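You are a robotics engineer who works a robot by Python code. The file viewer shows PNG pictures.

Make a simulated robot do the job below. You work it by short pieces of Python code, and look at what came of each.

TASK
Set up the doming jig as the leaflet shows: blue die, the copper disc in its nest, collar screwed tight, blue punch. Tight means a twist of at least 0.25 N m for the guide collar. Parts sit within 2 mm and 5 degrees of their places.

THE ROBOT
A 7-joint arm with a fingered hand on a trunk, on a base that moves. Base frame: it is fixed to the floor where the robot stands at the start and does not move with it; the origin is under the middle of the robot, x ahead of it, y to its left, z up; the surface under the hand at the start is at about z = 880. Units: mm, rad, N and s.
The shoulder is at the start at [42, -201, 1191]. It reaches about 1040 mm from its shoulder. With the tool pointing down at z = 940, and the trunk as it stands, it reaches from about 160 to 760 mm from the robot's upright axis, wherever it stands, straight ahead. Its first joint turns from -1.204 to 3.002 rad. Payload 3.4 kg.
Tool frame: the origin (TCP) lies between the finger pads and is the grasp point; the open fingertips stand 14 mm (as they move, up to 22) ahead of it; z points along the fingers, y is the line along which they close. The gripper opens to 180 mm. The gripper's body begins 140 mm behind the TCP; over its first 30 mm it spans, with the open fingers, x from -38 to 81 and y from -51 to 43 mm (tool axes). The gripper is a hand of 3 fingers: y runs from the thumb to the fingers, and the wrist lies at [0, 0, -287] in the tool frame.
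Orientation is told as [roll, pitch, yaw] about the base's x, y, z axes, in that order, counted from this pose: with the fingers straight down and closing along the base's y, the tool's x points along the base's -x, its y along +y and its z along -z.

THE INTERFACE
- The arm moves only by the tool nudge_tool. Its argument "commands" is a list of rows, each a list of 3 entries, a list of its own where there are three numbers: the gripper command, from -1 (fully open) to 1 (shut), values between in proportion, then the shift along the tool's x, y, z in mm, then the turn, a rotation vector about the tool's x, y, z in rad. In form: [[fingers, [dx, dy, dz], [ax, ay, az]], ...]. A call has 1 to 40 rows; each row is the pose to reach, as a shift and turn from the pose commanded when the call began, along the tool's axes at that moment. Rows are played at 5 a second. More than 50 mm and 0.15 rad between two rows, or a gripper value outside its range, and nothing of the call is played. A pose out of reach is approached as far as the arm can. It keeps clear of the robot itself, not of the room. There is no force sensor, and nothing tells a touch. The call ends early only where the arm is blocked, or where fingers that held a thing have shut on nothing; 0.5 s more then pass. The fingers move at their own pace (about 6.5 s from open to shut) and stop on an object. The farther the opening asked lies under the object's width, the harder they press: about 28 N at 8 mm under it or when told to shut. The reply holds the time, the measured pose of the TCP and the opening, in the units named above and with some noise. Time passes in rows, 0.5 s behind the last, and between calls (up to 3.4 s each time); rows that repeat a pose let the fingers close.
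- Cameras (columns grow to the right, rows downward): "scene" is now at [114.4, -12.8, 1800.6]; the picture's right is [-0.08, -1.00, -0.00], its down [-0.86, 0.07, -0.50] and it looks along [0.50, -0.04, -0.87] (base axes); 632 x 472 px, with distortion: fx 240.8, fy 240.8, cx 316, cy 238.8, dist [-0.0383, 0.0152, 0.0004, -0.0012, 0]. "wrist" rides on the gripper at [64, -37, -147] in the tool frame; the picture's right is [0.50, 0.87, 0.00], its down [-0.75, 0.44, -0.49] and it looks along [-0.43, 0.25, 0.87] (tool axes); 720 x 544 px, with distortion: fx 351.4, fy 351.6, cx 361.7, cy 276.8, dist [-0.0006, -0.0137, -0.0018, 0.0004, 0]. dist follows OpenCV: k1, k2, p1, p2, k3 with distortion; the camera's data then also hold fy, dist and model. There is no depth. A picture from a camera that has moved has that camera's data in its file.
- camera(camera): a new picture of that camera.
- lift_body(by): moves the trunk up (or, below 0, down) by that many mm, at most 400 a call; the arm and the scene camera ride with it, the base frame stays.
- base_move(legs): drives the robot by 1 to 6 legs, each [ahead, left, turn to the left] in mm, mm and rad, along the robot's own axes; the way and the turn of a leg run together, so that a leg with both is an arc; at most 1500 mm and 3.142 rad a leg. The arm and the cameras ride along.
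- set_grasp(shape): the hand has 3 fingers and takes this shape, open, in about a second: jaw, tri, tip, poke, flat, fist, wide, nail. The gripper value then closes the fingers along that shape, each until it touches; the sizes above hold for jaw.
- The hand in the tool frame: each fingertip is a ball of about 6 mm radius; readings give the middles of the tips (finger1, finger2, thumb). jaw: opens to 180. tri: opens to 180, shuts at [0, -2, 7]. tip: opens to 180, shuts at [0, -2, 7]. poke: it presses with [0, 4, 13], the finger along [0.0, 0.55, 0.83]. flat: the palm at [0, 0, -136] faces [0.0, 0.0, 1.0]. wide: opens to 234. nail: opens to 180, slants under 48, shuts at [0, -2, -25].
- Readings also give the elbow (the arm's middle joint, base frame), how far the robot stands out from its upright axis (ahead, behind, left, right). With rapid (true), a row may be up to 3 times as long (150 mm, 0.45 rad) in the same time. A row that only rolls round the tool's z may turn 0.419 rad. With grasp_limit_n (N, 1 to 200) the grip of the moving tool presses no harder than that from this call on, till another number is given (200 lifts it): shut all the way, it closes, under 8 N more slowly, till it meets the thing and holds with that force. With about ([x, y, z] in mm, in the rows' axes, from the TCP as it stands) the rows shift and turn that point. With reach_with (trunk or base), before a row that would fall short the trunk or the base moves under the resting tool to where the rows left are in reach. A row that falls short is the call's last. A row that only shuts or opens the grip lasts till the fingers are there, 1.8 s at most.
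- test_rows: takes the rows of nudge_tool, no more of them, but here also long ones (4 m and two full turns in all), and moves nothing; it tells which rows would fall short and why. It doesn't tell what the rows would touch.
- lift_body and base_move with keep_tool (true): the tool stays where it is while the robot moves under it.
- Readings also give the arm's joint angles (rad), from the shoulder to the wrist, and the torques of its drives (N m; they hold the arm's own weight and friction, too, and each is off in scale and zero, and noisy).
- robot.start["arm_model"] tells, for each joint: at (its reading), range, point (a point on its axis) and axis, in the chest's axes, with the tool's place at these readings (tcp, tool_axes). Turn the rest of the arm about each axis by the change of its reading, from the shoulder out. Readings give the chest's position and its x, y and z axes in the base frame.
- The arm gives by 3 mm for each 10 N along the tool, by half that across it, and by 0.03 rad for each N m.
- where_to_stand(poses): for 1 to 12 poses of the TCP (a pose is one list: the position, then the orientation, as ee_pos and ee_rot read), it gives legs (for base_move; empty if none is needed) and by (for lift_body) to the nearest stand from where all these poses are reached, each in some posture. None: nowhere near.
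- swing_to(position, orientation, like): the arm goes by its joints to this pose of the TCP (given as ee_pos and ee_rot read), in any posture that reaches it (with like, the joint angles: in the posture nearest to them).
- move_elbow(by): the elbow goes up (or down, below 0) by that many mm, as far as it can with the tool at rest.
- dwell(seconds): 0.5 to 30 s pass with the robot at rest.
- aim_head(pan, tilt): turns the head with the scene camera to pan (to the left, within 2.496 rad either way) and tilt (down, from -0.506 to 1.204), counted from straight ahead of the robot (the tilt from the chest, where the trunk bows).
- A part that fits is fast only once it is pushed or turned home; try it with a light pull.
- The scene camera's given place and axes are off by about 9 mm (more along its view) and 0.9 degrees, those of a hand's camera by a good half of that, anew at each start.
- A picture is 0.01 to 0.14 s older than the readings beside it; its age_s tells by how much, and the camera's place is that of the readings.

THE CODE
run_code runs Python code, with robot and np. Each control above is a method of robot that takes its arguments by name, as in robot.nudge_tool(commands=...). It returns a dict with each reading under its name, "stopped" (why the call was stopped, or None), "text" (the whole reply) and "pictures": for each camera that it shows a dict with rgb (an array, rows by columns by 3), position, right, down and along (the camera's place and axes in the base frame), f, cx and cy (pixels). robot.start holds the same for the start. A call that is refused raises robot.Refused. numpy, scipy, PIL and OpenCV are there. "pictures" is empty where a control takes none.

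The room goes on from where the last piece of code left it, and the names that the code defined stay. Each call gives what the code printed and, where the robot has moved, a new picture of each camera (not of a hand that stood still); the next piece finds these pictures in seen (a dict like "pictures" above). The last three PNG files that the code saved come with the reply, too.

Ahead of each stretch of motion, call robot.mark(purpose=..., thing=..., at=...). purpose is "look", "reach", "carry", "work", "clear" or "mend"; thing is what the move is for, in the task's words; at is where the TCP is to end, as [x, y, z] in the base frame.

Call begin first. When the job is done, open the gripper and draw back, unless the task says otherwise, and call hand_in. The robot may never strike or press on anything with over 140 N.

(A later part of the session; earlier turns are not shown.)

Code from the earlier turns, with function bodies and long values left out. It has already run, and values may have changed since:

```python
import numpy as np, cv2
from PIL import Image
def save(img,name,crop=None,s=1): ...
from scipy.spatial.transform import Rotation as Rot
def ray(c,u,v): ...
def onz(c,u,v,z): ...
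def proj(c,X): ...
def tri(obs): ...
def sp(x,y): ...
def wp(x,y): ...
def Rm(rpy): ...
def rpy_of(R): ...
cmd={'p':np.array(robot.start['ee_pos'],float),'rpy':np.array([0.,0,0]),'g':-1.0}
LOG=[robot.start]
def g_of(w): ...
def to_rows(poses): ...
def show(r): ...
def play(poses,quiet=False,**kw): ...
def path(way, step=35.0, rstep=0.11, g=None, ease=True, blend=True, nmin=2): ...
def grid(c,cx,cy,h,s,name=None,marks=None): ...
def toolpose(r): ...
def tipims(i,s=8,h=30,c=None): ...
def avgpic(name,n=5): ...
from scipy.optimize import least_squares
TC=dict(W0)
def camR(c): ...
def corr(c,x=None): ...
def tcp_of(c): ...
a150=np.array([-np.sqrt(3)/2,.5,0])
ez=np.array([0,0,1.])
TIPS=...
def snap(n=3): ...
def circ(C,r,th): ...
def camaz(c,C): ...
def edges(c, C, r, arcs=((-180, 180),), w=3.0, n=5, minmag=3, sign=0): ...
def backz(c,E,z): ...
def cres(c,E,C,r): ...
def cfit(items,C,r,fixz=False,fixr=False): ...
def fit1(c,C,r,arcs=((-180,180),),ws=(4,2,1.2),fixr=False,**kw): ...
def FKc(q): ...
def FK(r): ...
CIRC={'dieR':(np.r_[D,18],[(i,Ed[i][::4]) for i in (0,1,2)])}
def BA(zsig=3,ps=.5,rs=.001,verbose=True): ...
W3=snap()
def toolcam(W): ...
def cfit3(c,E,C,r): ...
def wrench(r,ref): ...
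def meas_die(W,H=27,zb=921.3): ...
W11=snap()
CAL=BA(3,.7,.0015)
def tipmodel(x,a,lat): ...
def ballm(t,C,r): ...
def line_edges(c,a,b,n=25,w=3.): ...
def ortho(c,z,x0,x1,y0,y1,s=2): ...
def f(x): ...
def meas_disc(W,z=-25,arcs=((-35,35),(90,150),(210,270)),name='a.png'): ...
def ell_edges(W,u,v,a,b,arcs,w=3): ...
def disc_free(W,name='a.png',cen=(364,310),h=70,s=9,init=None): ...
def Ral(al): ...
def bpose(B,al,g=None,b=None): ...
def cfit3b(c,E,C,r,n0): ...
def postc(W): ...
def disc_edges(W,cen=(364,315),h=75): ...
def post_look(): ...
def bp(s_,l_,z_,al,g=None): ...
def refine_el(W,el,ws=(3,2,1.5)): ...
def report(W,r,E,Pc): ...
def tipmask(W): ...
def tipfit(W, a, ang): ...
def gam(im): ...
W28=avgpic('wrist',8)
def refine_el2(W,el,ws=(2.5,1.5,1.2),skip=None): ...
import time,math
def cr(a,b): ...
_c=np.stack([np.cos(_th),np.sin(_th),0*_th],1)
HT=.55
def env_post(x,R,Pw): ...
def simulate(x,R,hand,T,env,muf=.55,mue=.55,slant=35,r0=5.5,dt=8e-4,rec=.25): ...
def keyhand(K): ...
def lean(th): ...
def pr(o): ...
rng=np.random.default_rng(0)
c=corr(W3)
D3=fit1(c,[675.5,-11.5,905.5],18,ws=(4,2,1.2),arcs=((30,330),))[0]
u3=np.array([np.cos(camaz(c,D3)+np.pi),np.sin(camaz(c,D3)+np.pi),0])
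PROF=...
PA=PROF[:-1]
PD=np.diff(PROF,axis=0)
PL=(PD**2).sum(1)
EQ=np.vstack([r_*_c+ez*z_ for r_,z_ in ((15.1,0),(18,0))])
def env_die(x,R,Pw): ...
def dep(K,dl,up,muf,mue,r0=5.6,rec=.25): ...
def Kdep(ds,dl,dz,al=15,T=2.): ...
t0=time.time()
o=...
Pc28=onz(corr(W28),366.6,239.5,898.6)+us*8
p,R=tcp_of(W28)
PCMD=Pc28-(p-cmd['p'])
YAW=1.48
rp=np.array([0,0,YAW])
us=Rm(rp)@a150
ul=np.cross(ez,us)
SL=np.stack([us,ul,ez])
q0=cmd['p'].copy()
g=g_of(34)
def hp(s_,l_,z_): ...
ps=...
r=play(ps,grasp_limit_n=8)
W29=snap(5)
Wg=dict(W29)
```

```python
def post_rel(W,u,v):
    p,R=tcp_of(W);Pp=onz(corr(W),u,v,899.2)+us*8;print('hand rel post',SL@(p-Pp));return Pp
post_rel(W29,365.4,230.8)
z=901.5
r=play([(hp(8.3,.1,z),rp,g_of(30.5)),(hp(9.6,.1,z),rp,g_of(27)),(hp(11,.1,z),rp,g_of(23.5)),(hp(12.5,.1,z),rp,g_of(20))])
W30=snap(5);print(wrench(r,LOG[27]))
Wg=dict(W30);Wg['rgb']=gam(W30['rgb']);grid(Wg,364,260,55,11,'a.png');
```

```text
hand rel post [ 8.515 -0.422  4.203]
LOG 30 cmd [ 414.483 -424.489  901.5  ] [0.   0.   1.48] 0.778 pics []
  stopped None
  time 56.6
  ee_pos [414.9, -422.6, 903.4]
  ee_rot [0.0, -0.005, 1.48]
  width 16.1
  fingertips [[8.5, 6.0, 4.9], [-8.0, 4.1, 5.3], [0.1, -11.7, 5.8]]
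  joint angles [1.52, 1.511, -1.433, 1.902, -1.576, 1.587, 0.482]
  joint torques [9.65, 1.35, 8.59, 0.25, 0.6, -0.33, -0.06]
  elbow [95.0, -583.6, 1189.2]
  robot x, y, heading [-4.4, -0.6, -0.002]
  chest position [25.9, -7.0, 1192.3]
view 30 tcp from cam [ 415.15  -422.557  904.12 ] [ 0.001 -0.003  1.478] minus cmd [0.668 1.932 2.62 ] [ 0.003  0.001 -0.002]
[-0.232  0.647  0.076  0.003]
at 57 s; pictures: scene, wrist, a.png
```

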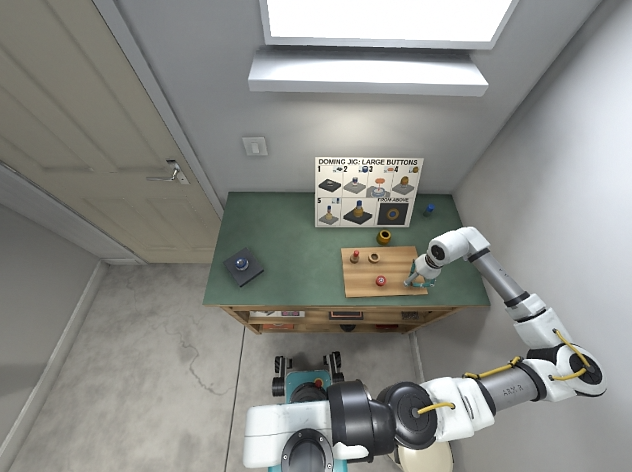

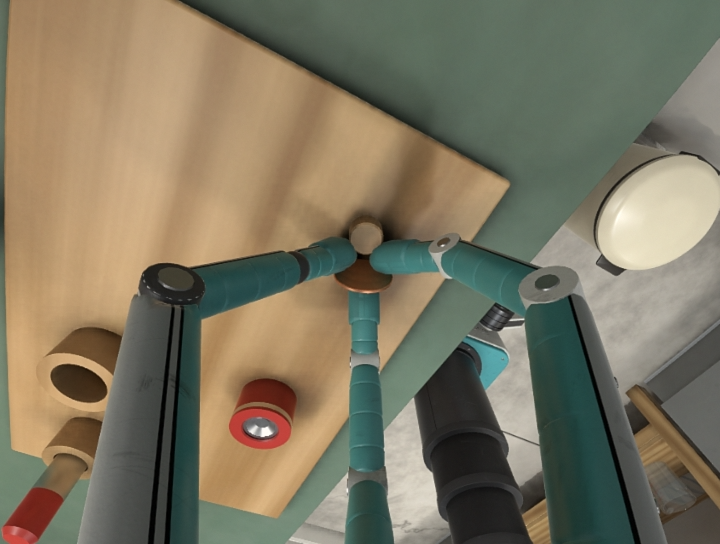

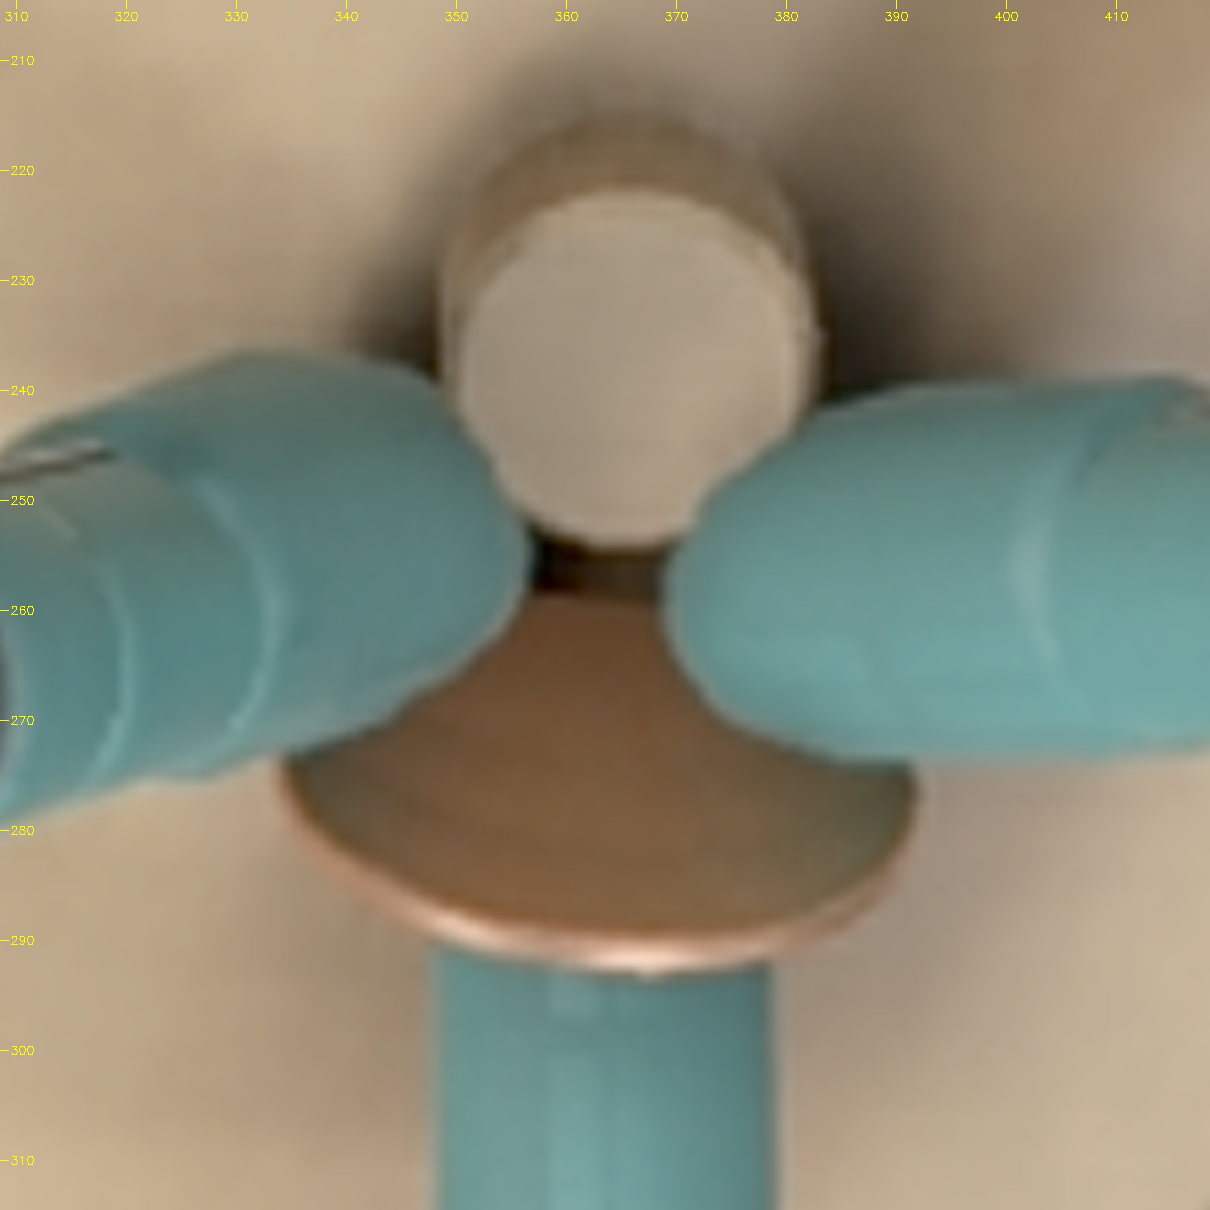

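```python
def vdisc(W,top,bot=None):
    # near face of an upright disc, in tool (s,l,up) axes
    t=corr(TC);A=np.stack([a150,np.cross(-ez,a150),-ez]);o=A@t['position']
    D=np.array([A@ray(t,*e)[1] for e in list(top)+list(bot or [])])
    def f(x):
        n=np.array([1,x[3],x[4]]);X=o+D*(((x[:3]-o)@n)/(D@n))[:,None];return np.linalg.norm(X-x[:3],axis=1)-14
    s=least_squares(f,[1,0,0,0,0],x_scale=[1,1,1,.05,.05]);print('near face centre s,l,up',s.x[:3],'n_l,n_up',s.x[3:],np.std(s.fun).round(2));return s.x
vdisc(W30,[(335,273),(338,279),(343,283.5),(350,287),(358,289),(366,289.8),(374,289.2),(381,287.5),(387,284),(391,279),(391.3,275)],[(358,258.4),(363,258.6),(368,259)])
r=play([(hp(13.8,.1,z),rp,g_of(10)),(hp(15.3,.1,z),rp,g_of(3)),(hp(16.5,.1,z),rp,g_of(3))],grasp_limit_n=5)
W31=snap(5);print(wrench(r,LOG[27]))
Wg=dict(W31);Wg['rgb']=gam(W31['rgb']);grid(Wg,364,260,55,11,'a.png');
```

```text
near face centre s,l,up [ 7.122 -0.573 -7.424] n_l,n_up [-0.086 -0.085] 0.05
LOG 31 cmd [ 412.805 -420.858  901.5  ] [0.   0.   1.48] 0.967 pics []
  stopped None
  time 57.6
  ee_pos [411.8, -419.3, 903.3]
  ee_rot [0.0, -0.005, 1.478]
  width 11.3
  fingertips [[5.8, 2.8, 4.1], [-7.2, 2.6, 5.9], [0.4, -9.8, 6.0]]
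  joint angles [1.518, 1.515, -1.431, 1.915, -1.576, 1.587, 0.492]
  joint torques [10.17, 0.33, 8.96, 0.71, 0.95, -0.1, 0.05]
  elbow [95.0, -583.6, 1189.2]
  robot x, y, heading [-4.4, -0.6, -0.002]
  chest position [26.1, -7.2, 1192.2]
view 31 tcp from cam [ 411.612 -419.47   903.393] [ 0.    -0.004  1.48 ] minus cmd [-1.193  1.388  1.893] [ 0.004  0.    -0.   ]
[ 0.712 -0.091 -1.535  0.082]
at 58 s; pictures: scene, wrist, a.png
```

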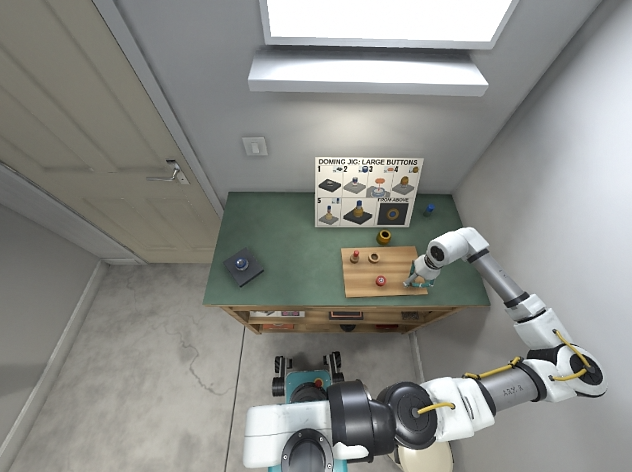

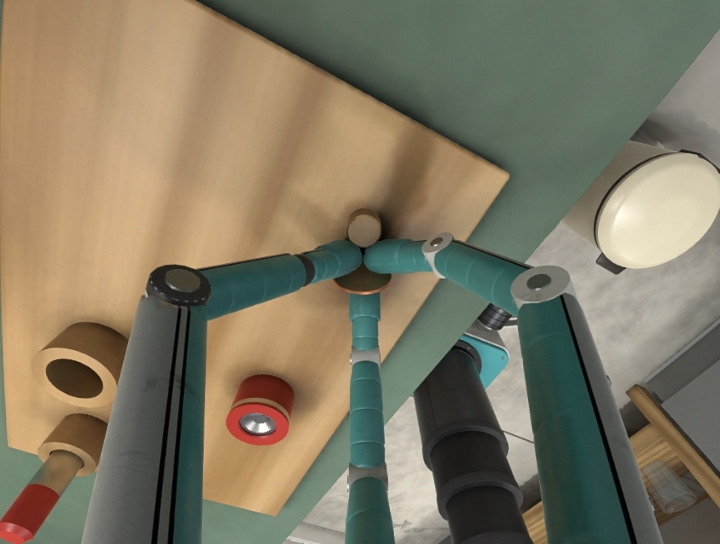

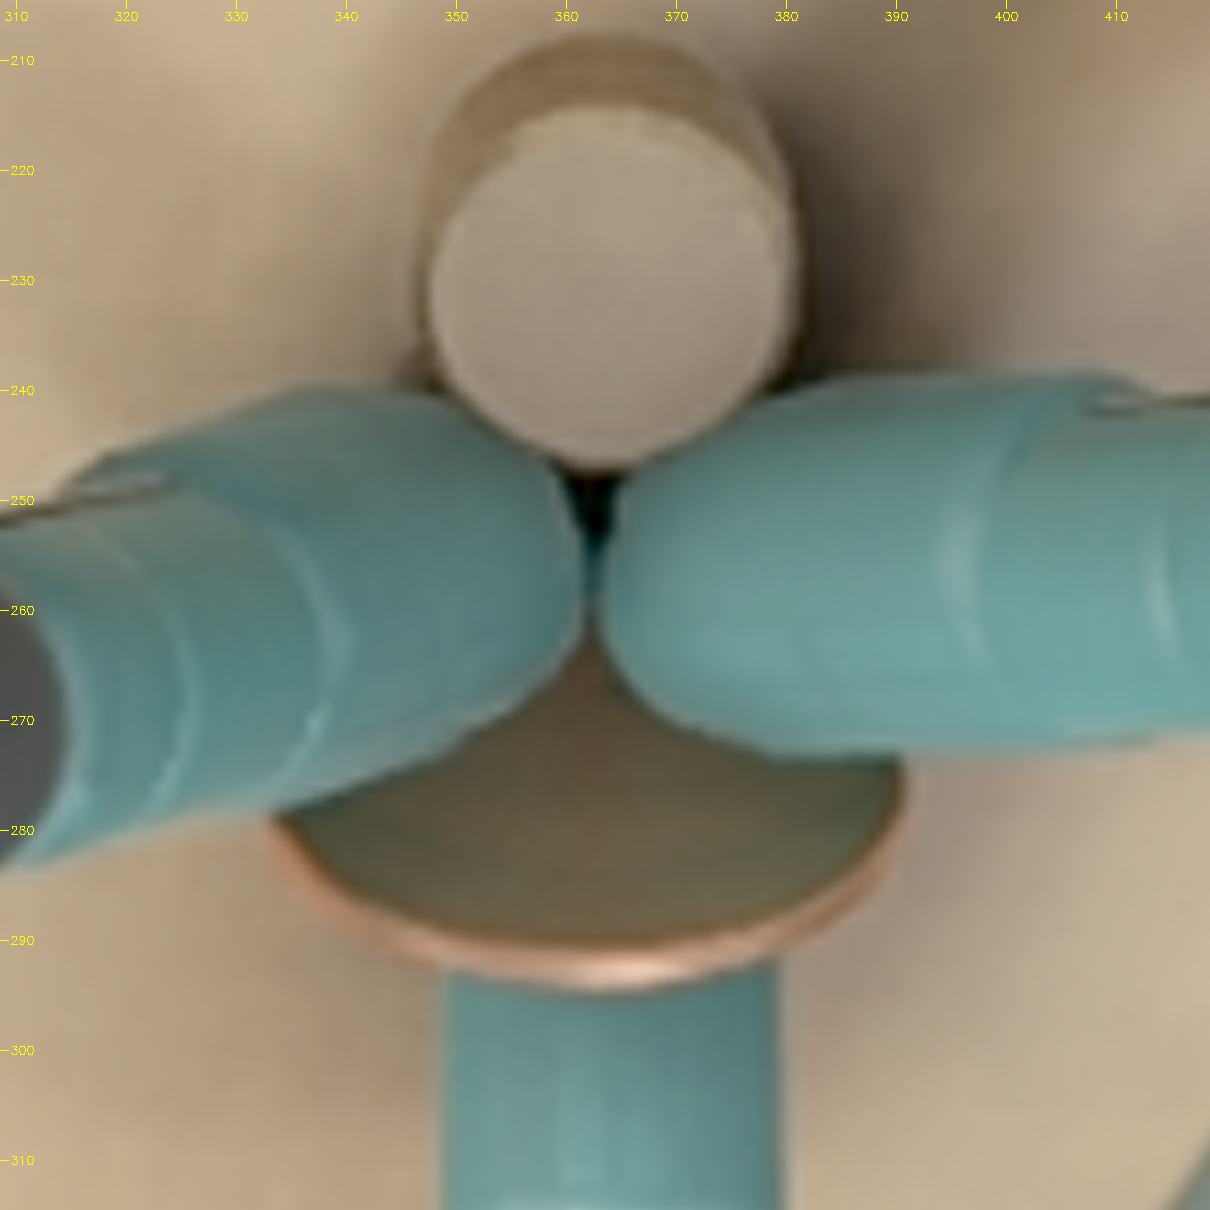

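```python
robot.mark(purpose='carry',thing='copper disc',at=[526,231,952])
g=cmd['g']
r=play([(hp(17.3,.1,z+1.5),rp,g),(hp(18,.1,z+5),rp,g),(hp(18,.1,z+10),rp,g),(hp(18,.1,z+14),rp,g)])
W32=snap(5)
Image.fromarray(gam(np.hstack([grid(W31,364,260,55,6),grid(W32,364,260,55,6)]))).save('a.png')
```

```text
LOG 32 cmd [ 412.176 -419.496  915.5  ] [0.   0.   1.48] 0.967 pics []
  stopped None
  time 59.0
  ee_pos [411.7, -419.3, 918.1]
  ee_rot [0.002, -0.005, 1.48]
  width 11.2
  fingertips [[5.8, 2.8, 4.1], [-7.2, 2.6, 5.9], [0.4, -9.8, 6.0]]
  joint angles [1.534, 1.513, -1.408, 1.92, -1.562, 1.621, 0.497]
  joint torques [10.64, 0.92, 9.57, 0.26, 0.98, -0.07, -0.09]
  elbow [96.0, -580.8, 1190.6]
  robot x, y, heading [-4.4, -0.6, -0.002]
  chest position [26.1, -7.3, 1192.3]
view 32 tcp from cam [ 410.812 -417.976  917.923] [-0.    -0.004  1.48 ] minus cmd [-1.364  1.52   2.423] [ 0.004 -0.001 -0.   ]
at 59 s; pictures: scene, wrist, a.png
```

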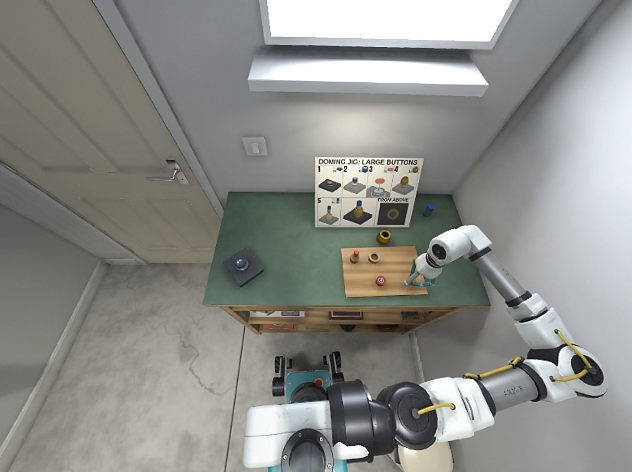

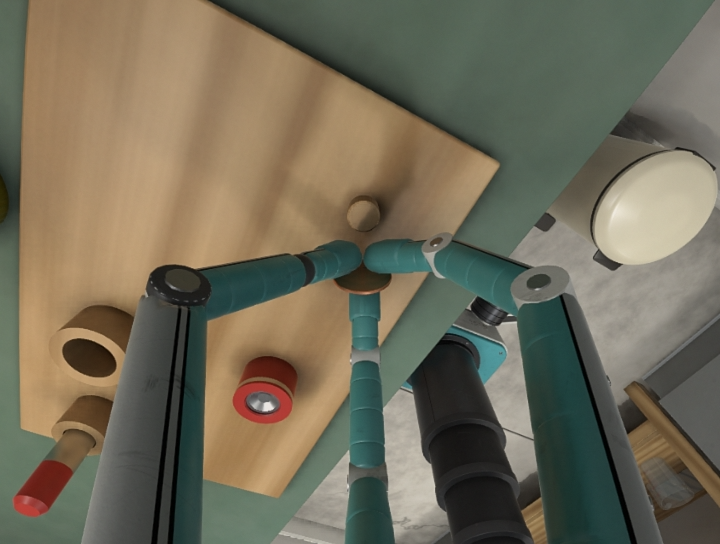

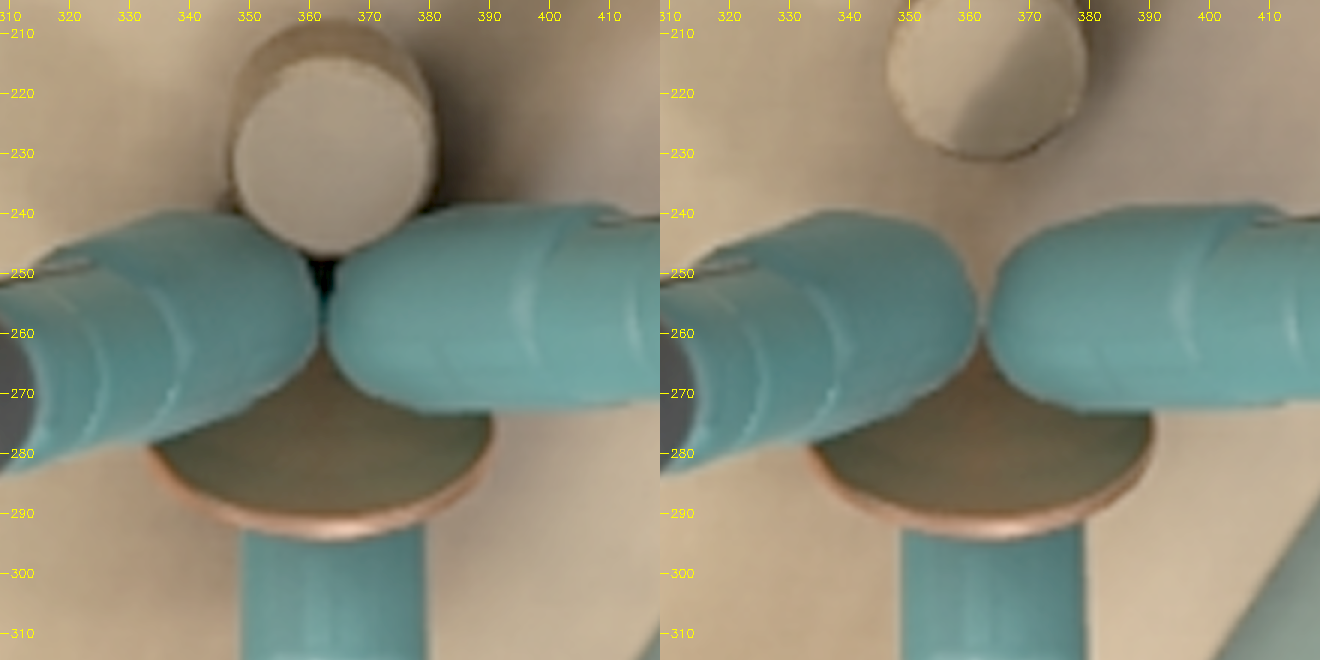

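```python
t=corr(TC);o_,d_=ray(t,363,292);X=o_+d_*(-14.5-o_[2])/d_[2];print('top edge s,l',X@a150,X@np.cross(-ez,a150))
for u,v in ((333,277),(391,275)): o_,d_=ray(t,u,v);X=o_+d_*(-0.5-o_[2])/d_[2];print('side',X@a150,X@np.cross(-ez,a150))
HT=.85;RIM=np.vstack([14*_c-ez*HT,14*_c+ez*HT])
def dep(K,dl,up,muf,mue,r0=5.9,rec=.25):
    h=keyhand(K);c0,Rr,Rh=h(0);x=c0+Rh@[Rr/4,dl,up];R=Rh@Rot.from_rotvec([0,np.radians(-90),0]).as_matrix()
    return simulate(x,R,h,K[-1][0]+.3,env_die,muf,mue,r0=r0,dt=5e-4,rec=rec)
def Kdep(ds,dl,dz,al,zf,sp=14.):
    a=np.radians(al);low=np.array([1.9*np.cos(a)-8.2*np.sin(a),-1.9*np.sin(a)-8.2*np.cos(a)]);s0=-12.5-low[0]+ds;z0=-1.3-low[1]+dz
    return [(0,s0,dl,z0,7.7,al),(.05,s0,dl,z0,7.7,al),(.15,s0,dl,z0-1,11.5,al),(.15+5/sp,s0,dl,z0-1.5+5*np.sin(a),16.5,al),(.15+13/sp,s0,dl,zf+24.5*np.sin(a/2),24.5,al/2),(.15+24/sp,s0,dl,7,35.5,0)]
t0=time.time()
for al,zf in ((0,7),(10,7),(10,11),(20,11)):
    for ds in (-1.5,-.5,.7):
        res=[]
        for it in range(5):
            x,R,o=dep(Kdep(ds,1+rng.normal(0,.5),rng.uniform(-.2,1.),al,zf),-1,5.8,rng.uniform(.42,.75),rng.uniform(.3,.7))
            res.append('(%.1f %.1f %.1f %d)'%(x[0],x[1],x[2],np.degrees(np.arccos(min(1,R[2,2])))))
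        print(al,zf,ds,*res)
print(time.time()-t0)
```

```text
top edge s,l 4.6550652798155685 -0.9186303043311699
side 4.824221439051369 -15.004496101812203
side 3.9628965069169206 12.427422403914706
0 7 -1.5 (-9.2 -0.3 0.8 179) (-11.4 -2.7 0.8 179) (-12.1 -0.0 0.8 179) (-14.9 -2.3 0.8 179) (-12.1 -2.1 0.8 179)
0 7 -0.5 (1.0 -0.0 -0.2 3) (3.3 0.2 3.2 32) (1.5 0.2 3.0 21) (3.3 0.2 3.2 32) (1.4 -0.2 2.9 20)
0 7 0.7 (-12.3 -3.2 0.8 179) (-12.6 -2.7 0.8 179) (-4.5 -1.2 0.5 164) (-9.7 -0.8 0.8 179) (-12.0 -2.7 0.8 179)
10 7 -1.5 (2.3 -0.2 3.0 25) (3.6 -0.4 3.1 31) (3.4 0.1 3.0 31) (3.4 0.0 3.0 31) (-0.2 -0.1 -1.1 0)
10 7 -0.5 (2.3 -0.3 0.0 7) (1.6 -0.4 -0.0 5) (3.1 -0.1 2.2 23) (3.7 0.0 2.5 28) (3.7 0.1 2.5 28)
10 7 0.7 (2.2 -0.4 0.0 7) (0.4 -0.5 -0.3 3) (0.7 -0.7 -0.2 3) (2.3 -0.3 0.1 7) (2.2 -0.4 0.0 7)
10 11 -1.5 (1.1 -0.2 -0.1 4) (2.6 -0.2 3.0 26) (3.5 0.1 3.1 31) (2.3 -0.2 2.9 24) (2.3 -0.3 0.1 7)
10 11 -0.5 (0.1 -0.2 -1.1 0) (1.0 -0.1 -0.2 3) (3.7 0.0 2.5 28) (3.7 0.0 2.5 28) (1.0 0.2 -0.1 3)
10 11 0.7 (0.1 0.1 -1.1 0) (-0.0 -0.0 -1.1 0) (4.3 0.2 1.5 22) (4.3 0.2 1.5 22) (2.2 -0.3 0.0 7)
20 11 -1.5 (-0.2 0.2 -1.1 0) (-0.2 -0.0 -1.1 0) (-0.2 -0.1 -1.1 0) (-0.3 0.1 -1.1 0) (-0.1 -0.2 -1.1 0)
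20 11 -0.5 (0.2 0.1 -1.1 0) (-0.0 -0.1 -1.1 0) (0.2 -0.2 -1.1 0) (-0.2 -0.1 -1.1 0) (-0.1 0.1 -1.1 0)
20 11 0.7 (0.1 -0.1 -1.1 0) (-0.2 0.2 -1.1 0) (-0.2 -0.0 -1.1 0) (-0.2 -0.0 -1.1 0) (-0.3 0.0 -1.1 0)
54.35039782524109
at 59 s; pictures: none, as the robot has not moved
```

```python
YAW=2.6;rp=np.array([0,0,YAW]);us=Rm(rp)@a150;ul=np.cross(ez,us);SL=np.stack([us,ul,ez]);RB=Rm(rp)
ps=path([([412,-419,1010],[0,0,1.5]),([450,-150,1030],[0,0,2.0]),([525,200,1030],[0,0,2.55]),([533,229,1005],rp)],step=30)
t=robot.test_rows(commands=to_rows(ps))['text'];print(len(ps),t)
if t.startswith('every'):
    r=play(ps);W33=snap(5);grid(gam(W33['rgb']),364,240,70,8,'a.png')
```

```text
27 every row is in reach
fingertips at the last pose, as now bent (base frame): [[536.0, 225.0, 1002.0], [525.0, 232.0, 1001.0], [537.0, 239.0, 1001.0]]
LOG 33 cmd [ 533.  229. 1005.] [0.  0.  2.6] 0.967 pics []
  stopped None
  time 65.0
  ee_pos [532.9, 229.0, 1008.2]
  ee_rot [0.0, -0.002, 2.596]
  width 11.2
  fingertips [[5.8, 2.8, 4.1], [-7.2, 2.6, 5.9], [0.4, -9.8, 6.0]]
  joint angles [1.782, -0.175, -1.464, 0.951, -1.51, 1.714, 0.11]
  joint torques [24.69, 0.24, 7.4, -0.34, 0.9, -0.1, -0.04]
  elbow [412.0, -104.2, 1243.3]
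  robot x, y, heading [-4.4, -0.6, -0.002]
  chest position [26.7, -1.0, 1190.0]
view 33 tcp from cam [ 532.842  230.287 1007.84 ] [ 0.    -0.004  2.598] minus cmd [-0.158  1.287  2.84 ] [ 0.002  0.003 -0.002]
at 65 s; pictures: scene, wrist, a.png
```

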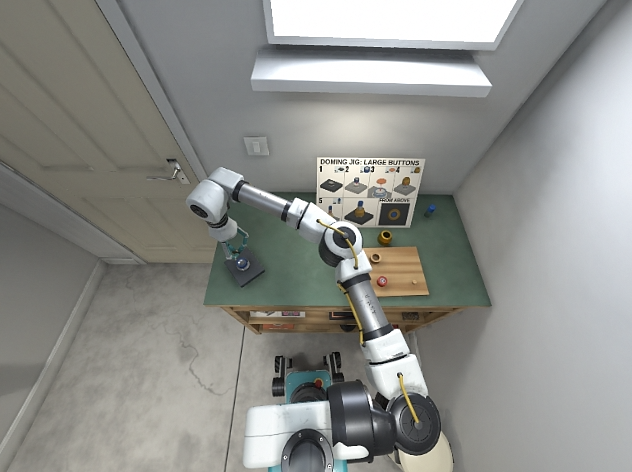

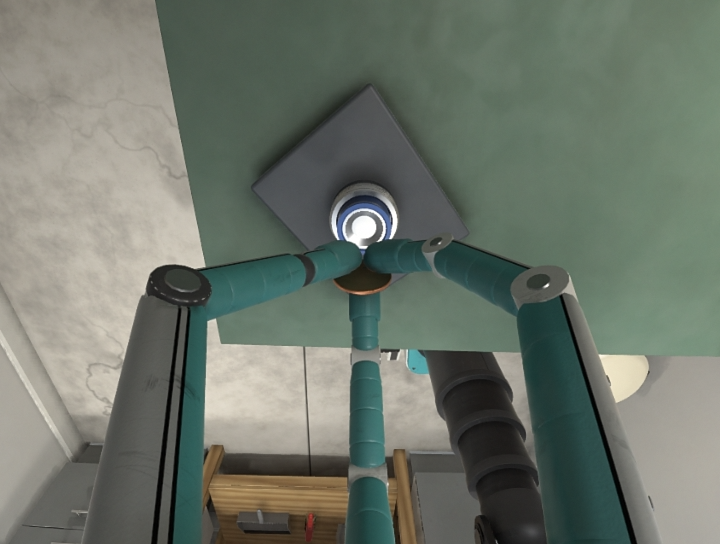

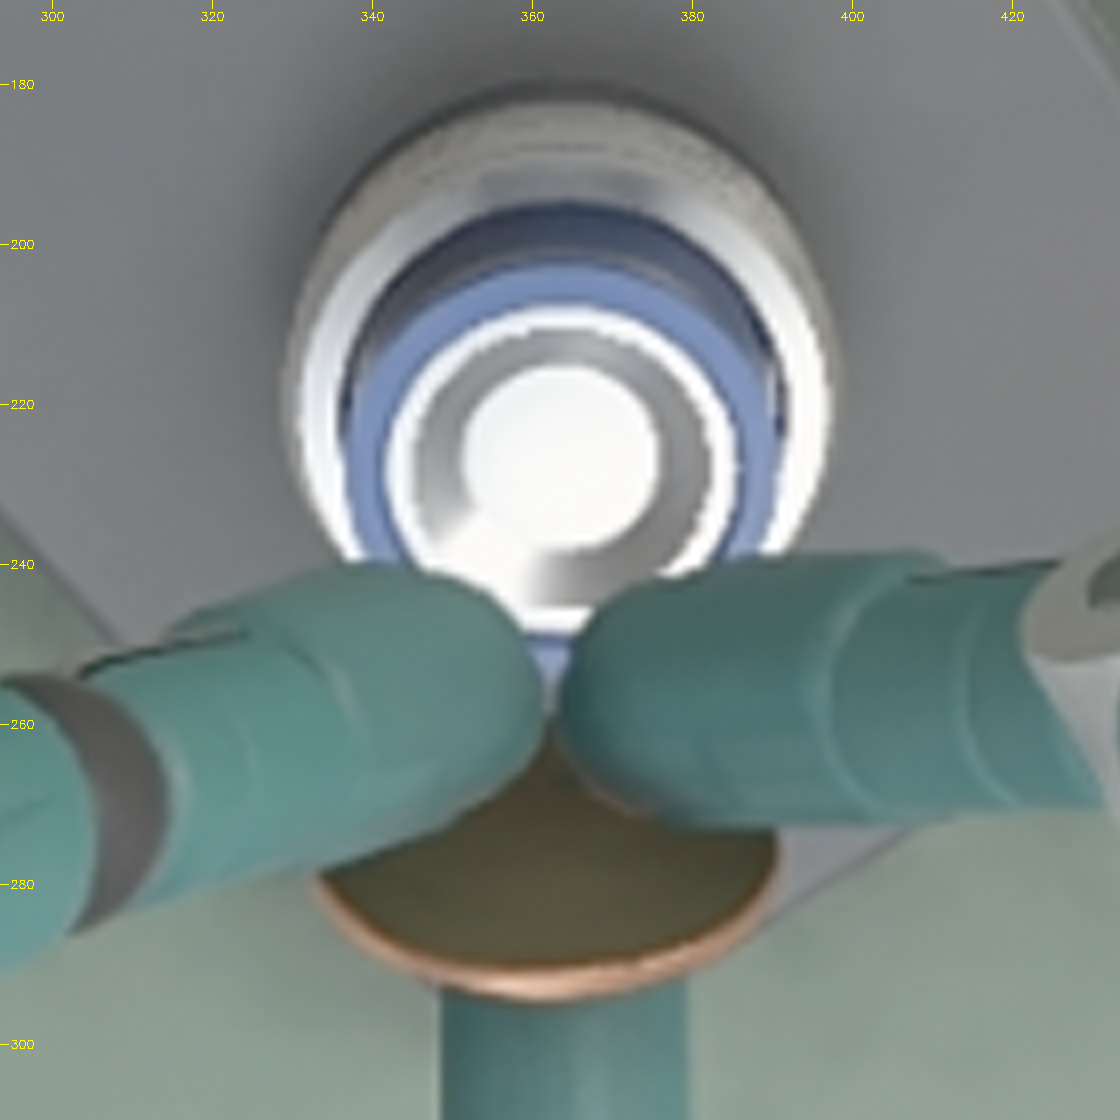

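```python
c=corr(W33)
a=fit1(c,onz(c,363.8,228,937.5),17.9,arcs=((-70,70),(85,115),(245,275)),ws=(2,1.5,1.2));print(a[:3]);E33=a[3]
a11=fit1(corr(W11),[526,231,937.5],17.9,ws=(2,1.5,1.2),arcs=((-50,50),(110,250)));print(a11[:3])
CIRC['dieIn']=(np.r_[526,231,937.5,17.9],[(11,a11[3][::3]),(33,E33[::2])])
Image.fromarray(np.hstack([grid(W33,*a_,15,12) for a_ in [(252,187),(371,85),(468,235)]])).save('b.png')
CAL_old=CAL.copy()
TIPS_all=list(TIPS)
x1=BA(3,.7,.0015)
TIPS=[TIPS_all[i] for i in (0,1,4)];x2=BA(3,.7,.0015)
TIPS=[];x3=BA(3,.7,.0015);TIPS=TIPS_all
for x in (CAL,x1,x2,x3):
    t=corr(TC,x);o_,d_=ray(t,364,265);X=o_+d_*165;print('fixed point in tool s,l,z',X@a150,X@np.cross(-ez,a150),X[2])
t=corr(TC);o_,d_=ray(t,362,259);X=o_+d_*(13.5-o_[2])/d_[2];print('low edge near face s',X@a150)
```

```text
(array([523.779, 230.34 , 937.5  ]), 17.830500104113952, 0.1032758195682766)
(array([525.925, 230.315, 937.5  ]), 17.84023209473456, 0.10448177828606012)
cal [-1.835 -2.667  0.034] [5.927 3.066 6.958] -1.3932437910406874 +- [0.493 1.143 1.899 0.002 0.002 0.002 2.147] cost 30.55085498110111
die [675.282 -11.363 905.453] [0.755 0.462 2.52 ]
board [ 588.23  -170.99   888.653] [0.627 0.65  2.474]
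jigT [610.954 225.427 899.493] [0.69  0.858 2.493]
jigB [610.531 223.741 880.95 ] [0.751 1.481 2.999]
dieR [675.273 -11.345 905.497  17.949] [0.683 0.441 2.384 0.104]
bossIn [526.895 232.112 920.876  19.016] [0.524 0.901 2.473 0.23 ]
dieIn [525.907 229.47  940.715  17.62 ] [0.491 0.646 2.835 0.172]
 view 0 [-0.634  0.31   0.787] [ 1.015  0.701 -0.207]
 view 1 [-0.017  0.476  0.118] [-0.378  0.193  0.049]
 view 2 [-0.497 -0.9   -0.888] [ 0.092  0.47  -0.103]
 view 3 [-0.294  0.072 -0.048] [0.116 0.213 0.054]
 view 5 [-0.184  0.122 -0.093] [ 0.115 -0.002  1.228]
 view 11 [0.155 0.284 0.438] [ 0.444 -0.379 -0.096]
 view 13 [ 0.908  0.197 -0.117] [ 0.02  -0.963 -1.473]
 view 33 [ 0.56  -0.561 -0.211] [-0.546 -0.58   0.219]
cal [-1.667 -4.293 -1.529] [2.639 2.765 6.732] -0.8408387673735752 +- [0.573 1.231 1.952 0.003 0.002 0.002 2.158] cost 23.707600014477705
die [674.152 -11.845 906.803] [0.822 0.499 2.55 ]
board [ 587.251 -171.204  889.863] [0.693 0.672 2.505]
jigT [609.806 223.754 901.705] [0.76  0.977 2.57 ]
jigB [609.457 222.107 883.221] [0.81  1.544 3.059]
dieR [674.129 -11.826 906.876  17.931] [0.756 0.48  2.419 0.104]
bossIn [526.098 230.402 922.76   18.937] [0.572 1.024 2.532 0.23 ]
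dieIn [525.449 229.713 937.687  17.954] [0.513 0.658 2.972 0.197]
 view 0 [-0.393  0.605  0.071] [ 0.884  0.926 -0.616]
 view 1 [0.108 0.071 0.125] [-0.709 -0.029 -0.091]
 view 2 [-0.073 -0.97  -0.657] [-0.131  0.088 -0.121]
 view 3 [ 0.244 -0.005  0.234] [ 0.091 -0.251 -0.026]
 view 5 [-0.41   0.131  0.047] [0.157 0.149 1.139]
 view 11 [-0.161  0.348  0.344] [0.554 0.066 0.247]
 view 13 [ 0.413  0.091 -0.051] [ 0.014 -0.439 -0.673]
 view 33 [ 0.27  -0.272 -0.116] [-0.269 -0.272  0.108]
cal [-1.368 -3.829 -2.23 ] [2.722 2.39  6.39 ] -1.082708704346366e-18 +- [0.82  1.657 2.648 0.003 0.002 0.002 3.   ] cost 23.460797791584465
die [674.111 -11.677 907.631] [0.853 0.574 3.272]
board [ 587.231 -171.077  890.746] [0.713 0.71  3.232]
jigT [609.707 223.806 902.56 ] [0.834 0.997 3.273]
jigB [609.362 222.199 884.016] [0.873 1.554 3.666]
dieR [674.088 -11.658 907.704  17.93 ] [0.791 0.558 3.17  0.104]
bossIn [525.996 230.474 923.584  18.949] [0.646 1.044 3.24  0.231]
dieIn [525.332 229.651 938.715  17.94 ] [0.586 0.665 3.783 0.201]
 view 0 [-0.409  0.61   0.117] [ 0.934  0.937 -0.653]
 view 1 [0.047 0.071 0.116] [-0.718  0.023 -0.028]
 view 2 [-0.09  -1.007 -0.673] [-0.168  0.114 -0.127]
 view 3 [ 0.227 -0.061  0.222] [ 0.053 -0.236 -0.043]
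 view 5 [-0.347  0.104  0.037] [0.12  0.105 1.084]
 view 11 [-0.098  0.332  0.328] [0.549 0.003 0.254]
 view 13 [ 0.508  0.112 -0.063] [ 0.016 -0.54  -0.828]
 view 33 [ 0.161 -0.163 -0.084] [-0.162 -0.153  0.065]
fixed point in tool s,l,z -0.724389026044217 -0.30148517523963286 0.8969858528245709
fixed point in tool s,l,z -0.8373649603637889 -0.2078259591483781 0.8123160343174334
fixed point in tool s,l,z -2.54004416160301 -0.0924345680776744 0.00176275943928772
fixed point in tool s,l,z -2.492668161154657 0.14256338989128475 -0.829478031453732
low edge near face s 2.3436526001187032
at 65 s; pictures: b.png
```

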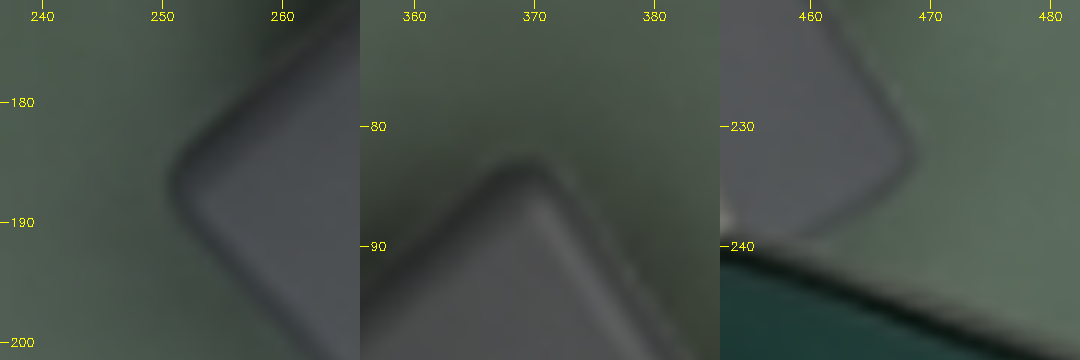

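```python
CAL=x2;TIPS=[TIPS_all[i] for i in (0,1,4)]
t=corr(TC);al_=np.cross(-ez,a150)
def atz(u,v,z): o_,d_=ray(corr(TC),u,v);X=o_+d_*(z-o_[2])/d_[2];return np.array([X@a150,X@al_,z])
print('low near',atz(362,259,13.3),'top mid',atz(362,292.3,-14.7),'sides',atz(333,277,-.7),atz(391,275,-.7))
LOW=a150*1.8-al_*1.0+ez*13.3
DIE=np.array([525.4,229.7,938.0]);OFF=np.array([-0.2,1.0,2.6])
tgt=DIE-OFF-us*13+ez*5
p1,r1,_=bpose(tgt,-20,b=LOW)
ps=path([(p1+ez*15,r1*[.85,.85,1]),(p1,r1)],step=12,rstep=.07)
t=robot.test_rows(commands=to_rows(ps))['text'];print(len(ps),t)
def die_rel(W,arcs,name='a.png',r=17.95):
    c=corr(W);p,R=tcp_of(W)
    a=fit1(c,DIE,r,arcs=arcs,ws=(3,1.5,1.2));C,_,e=cfit([(c,a[3])],a[0],r,fixr=True)
    print('die',a[:3],'by size',C,'| low edge rel die',SL@(p+R@LOW-a[0]),SL@(p+R@LOW-C))
    u,v=proj(c,DIE)[0];grid(gam(W['rgb']),u,v-10,65,9,name,marks=a[3])
if t.startswith('every'):
    r=play(ps);W34=snap(5);die_rel(W34,((80,150),(210,280)))
```

```text
low near [ 0.916 -0.959 13.3  ] top mid [  3.386  -1.15  -14.7  ] sides [  3.408 -14.857  -0.7  ] [ 2.533 12.709 -0.7  ]
8 every row is in reach
fingertips at the last pose, as now bent (base frame): [[540.0, 224.0, 952.0], [530.0, 230.0, 947.0], [542.0, 237.0, 951.0]]
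LOG 34 cmd [535.723 227.518 953.514] [-0.18   0.301  2.573] 0.967 pics []
  stopped None
  time 67.0
  ee_pos [534.4, 230.5, 955.6]
  ee_rot [-0.182, 0.299, 2.569]
  width 11.2
  fingertips [[5.8, 2.8, 4.1], [-7.2, 2.6, 5.9], [0.4, -9.8, 6.0]]
  joint angles [1.792, -0.117, -1.592, 1.325, -1.768, 1.529, 0.421]
  joint torques [22.13, 0.61, 8.24, -0.81, 0.52, -0.31, -0.02]
  elbow [414.0, -125.5, 1246.1]
  robot x, y, heading [-4.4, -0.6, -0.002]
  chest position [26.4, -1.3, 1190.0]
view 34 tcp from cam [533.937 230.129 955.182] [-0.182  0.295  2.571] minus cmd [-1.786  2.611  1.669] [ 0.005  0.004 -0.002]
die (array([523.545, 229.567, 938.   ]), 17.96833909421396, 0.10409318534649895) by size [523.58  229.568 938.185] | low edge rel die [-13.19   -1.804   4.063] [-13.155  -1.802   3.878]
at 67 s; pictures: scene, wrist, a.png
```

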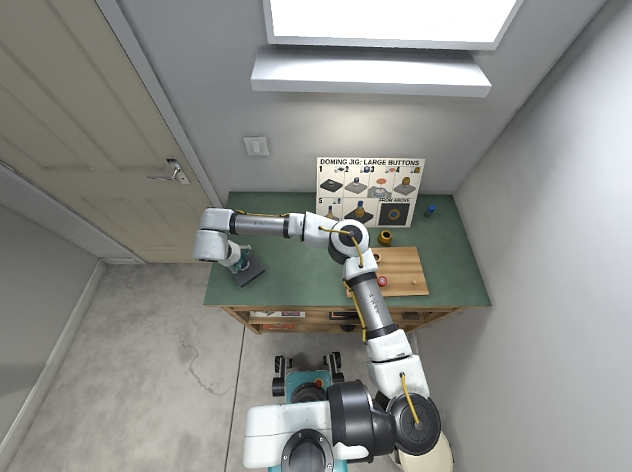

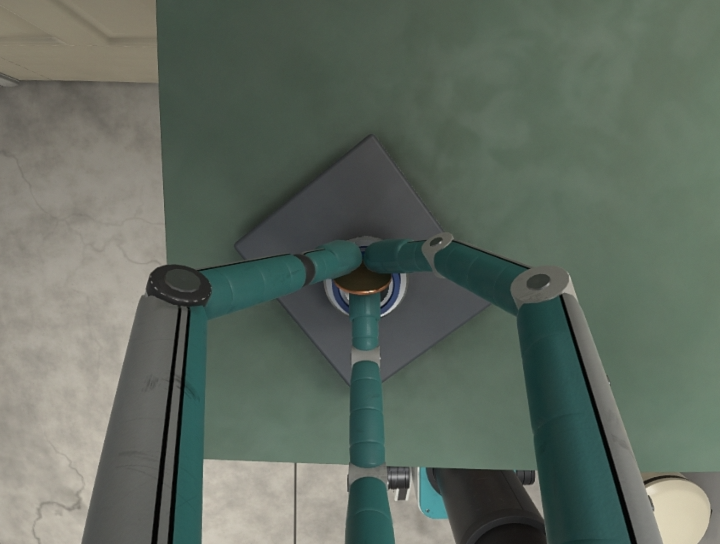

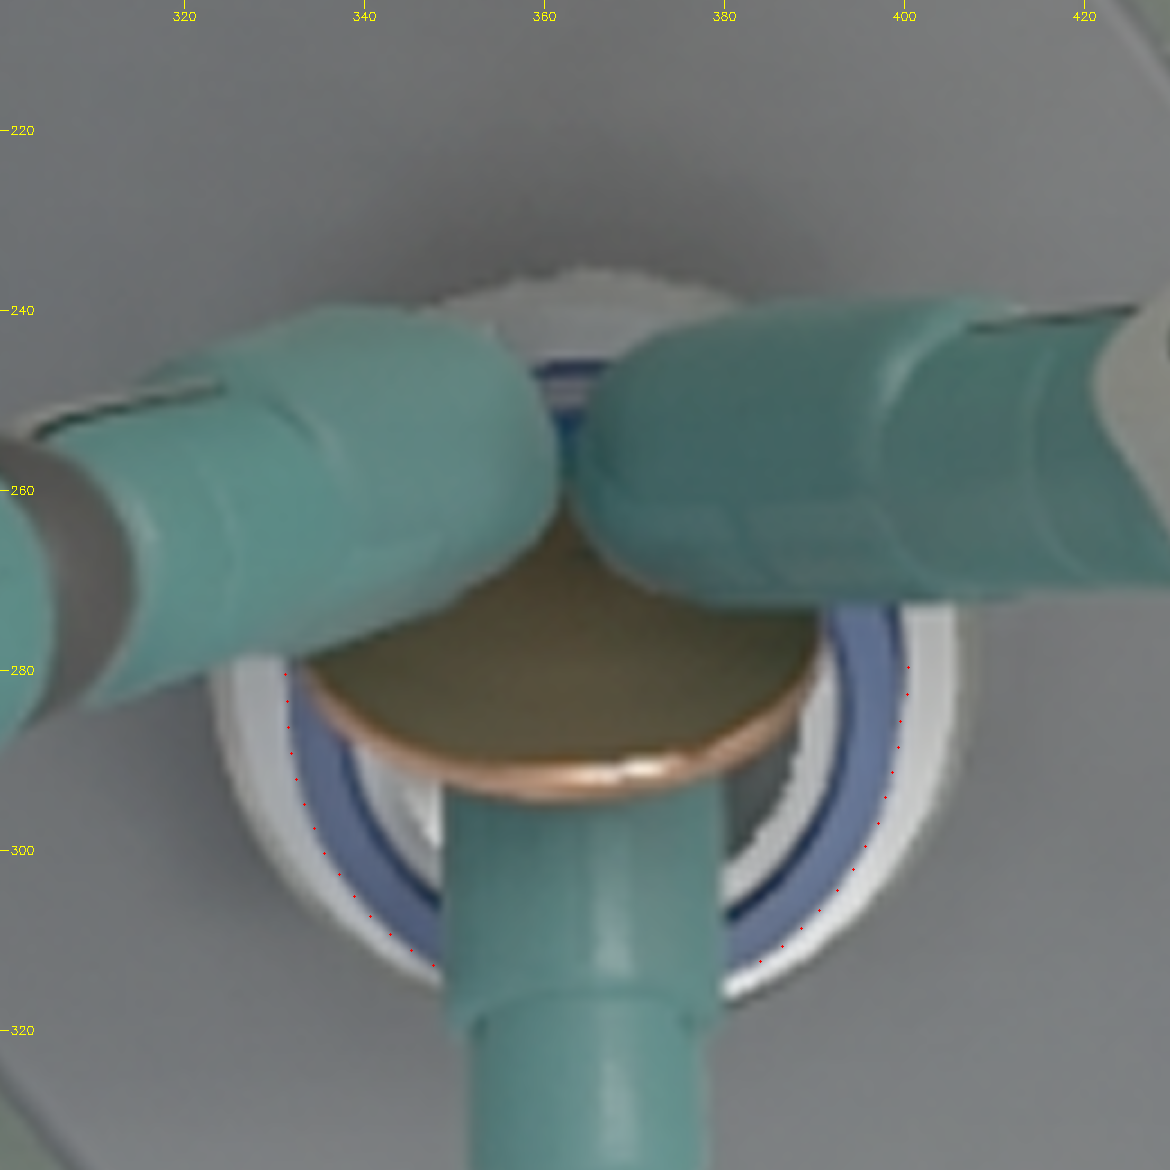

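```python
q0=cmd['p'].copy();r0_=cmd['rpy'].copy();g=cmd['g']
r=play([(q0+ul*1.3+us*.3-ez*1,r0_,g),(q0+ul*1.6+us*.4-ez*3,r0_,g),(q0+ul*1.6+us*.4-ez*5,r0_,g)])
W35=snap(5);die_rel(W35,((85,150),(210,275)));print(wrench(r,LOG[34]))
```

```text
LOG 35 cmd [535.294 225.925 948.514] [-0.18   0.301  2.573] 0.967 pics []
  stopped None
  time 68.1
  ee_pos [535.5, 228.0, 950.7]
  ee_rot [-0.182, 0.299, 2.569]
  width 11.2
  fingertips [[5.8, 2.8, 4.1], [-7.2, 2.6, 5.9], [0.4, -9.8, 6.0]]
  joint angles [1.787, -0.112, -1.597, 1.332, -1.773, 1.524, 0.426]
  joint torques [22.38, 0.39, 8.91, -0.22, 0.5, -0.35, -0.06]
  elbow [422.3, -126.4, 1242.6]
  robot x, y, heading [-4.4, -0.6, -0.002]
  chest position [26.4, -1.4, 1190.0]
view 35 tcp from cam [535.27  228.288 950.642] [-0.182  0.297  2.568] minus cmd [-0.024  2.362  2.128] [ 0.004  0.002 -0.004]
die (array([524.862, 229.491, 938.   ]), 17.98714352075026, 0.09736158120637126) by size [524.932 229.49  938.366] | low edge rel die [-13.267  -0.019  -0.473] [-13.196  -0.019  -0.839]
[ 0.331 -0.119 -1.227 -0.071]
at 68 s; pictures: scene, wrist, a.png
```

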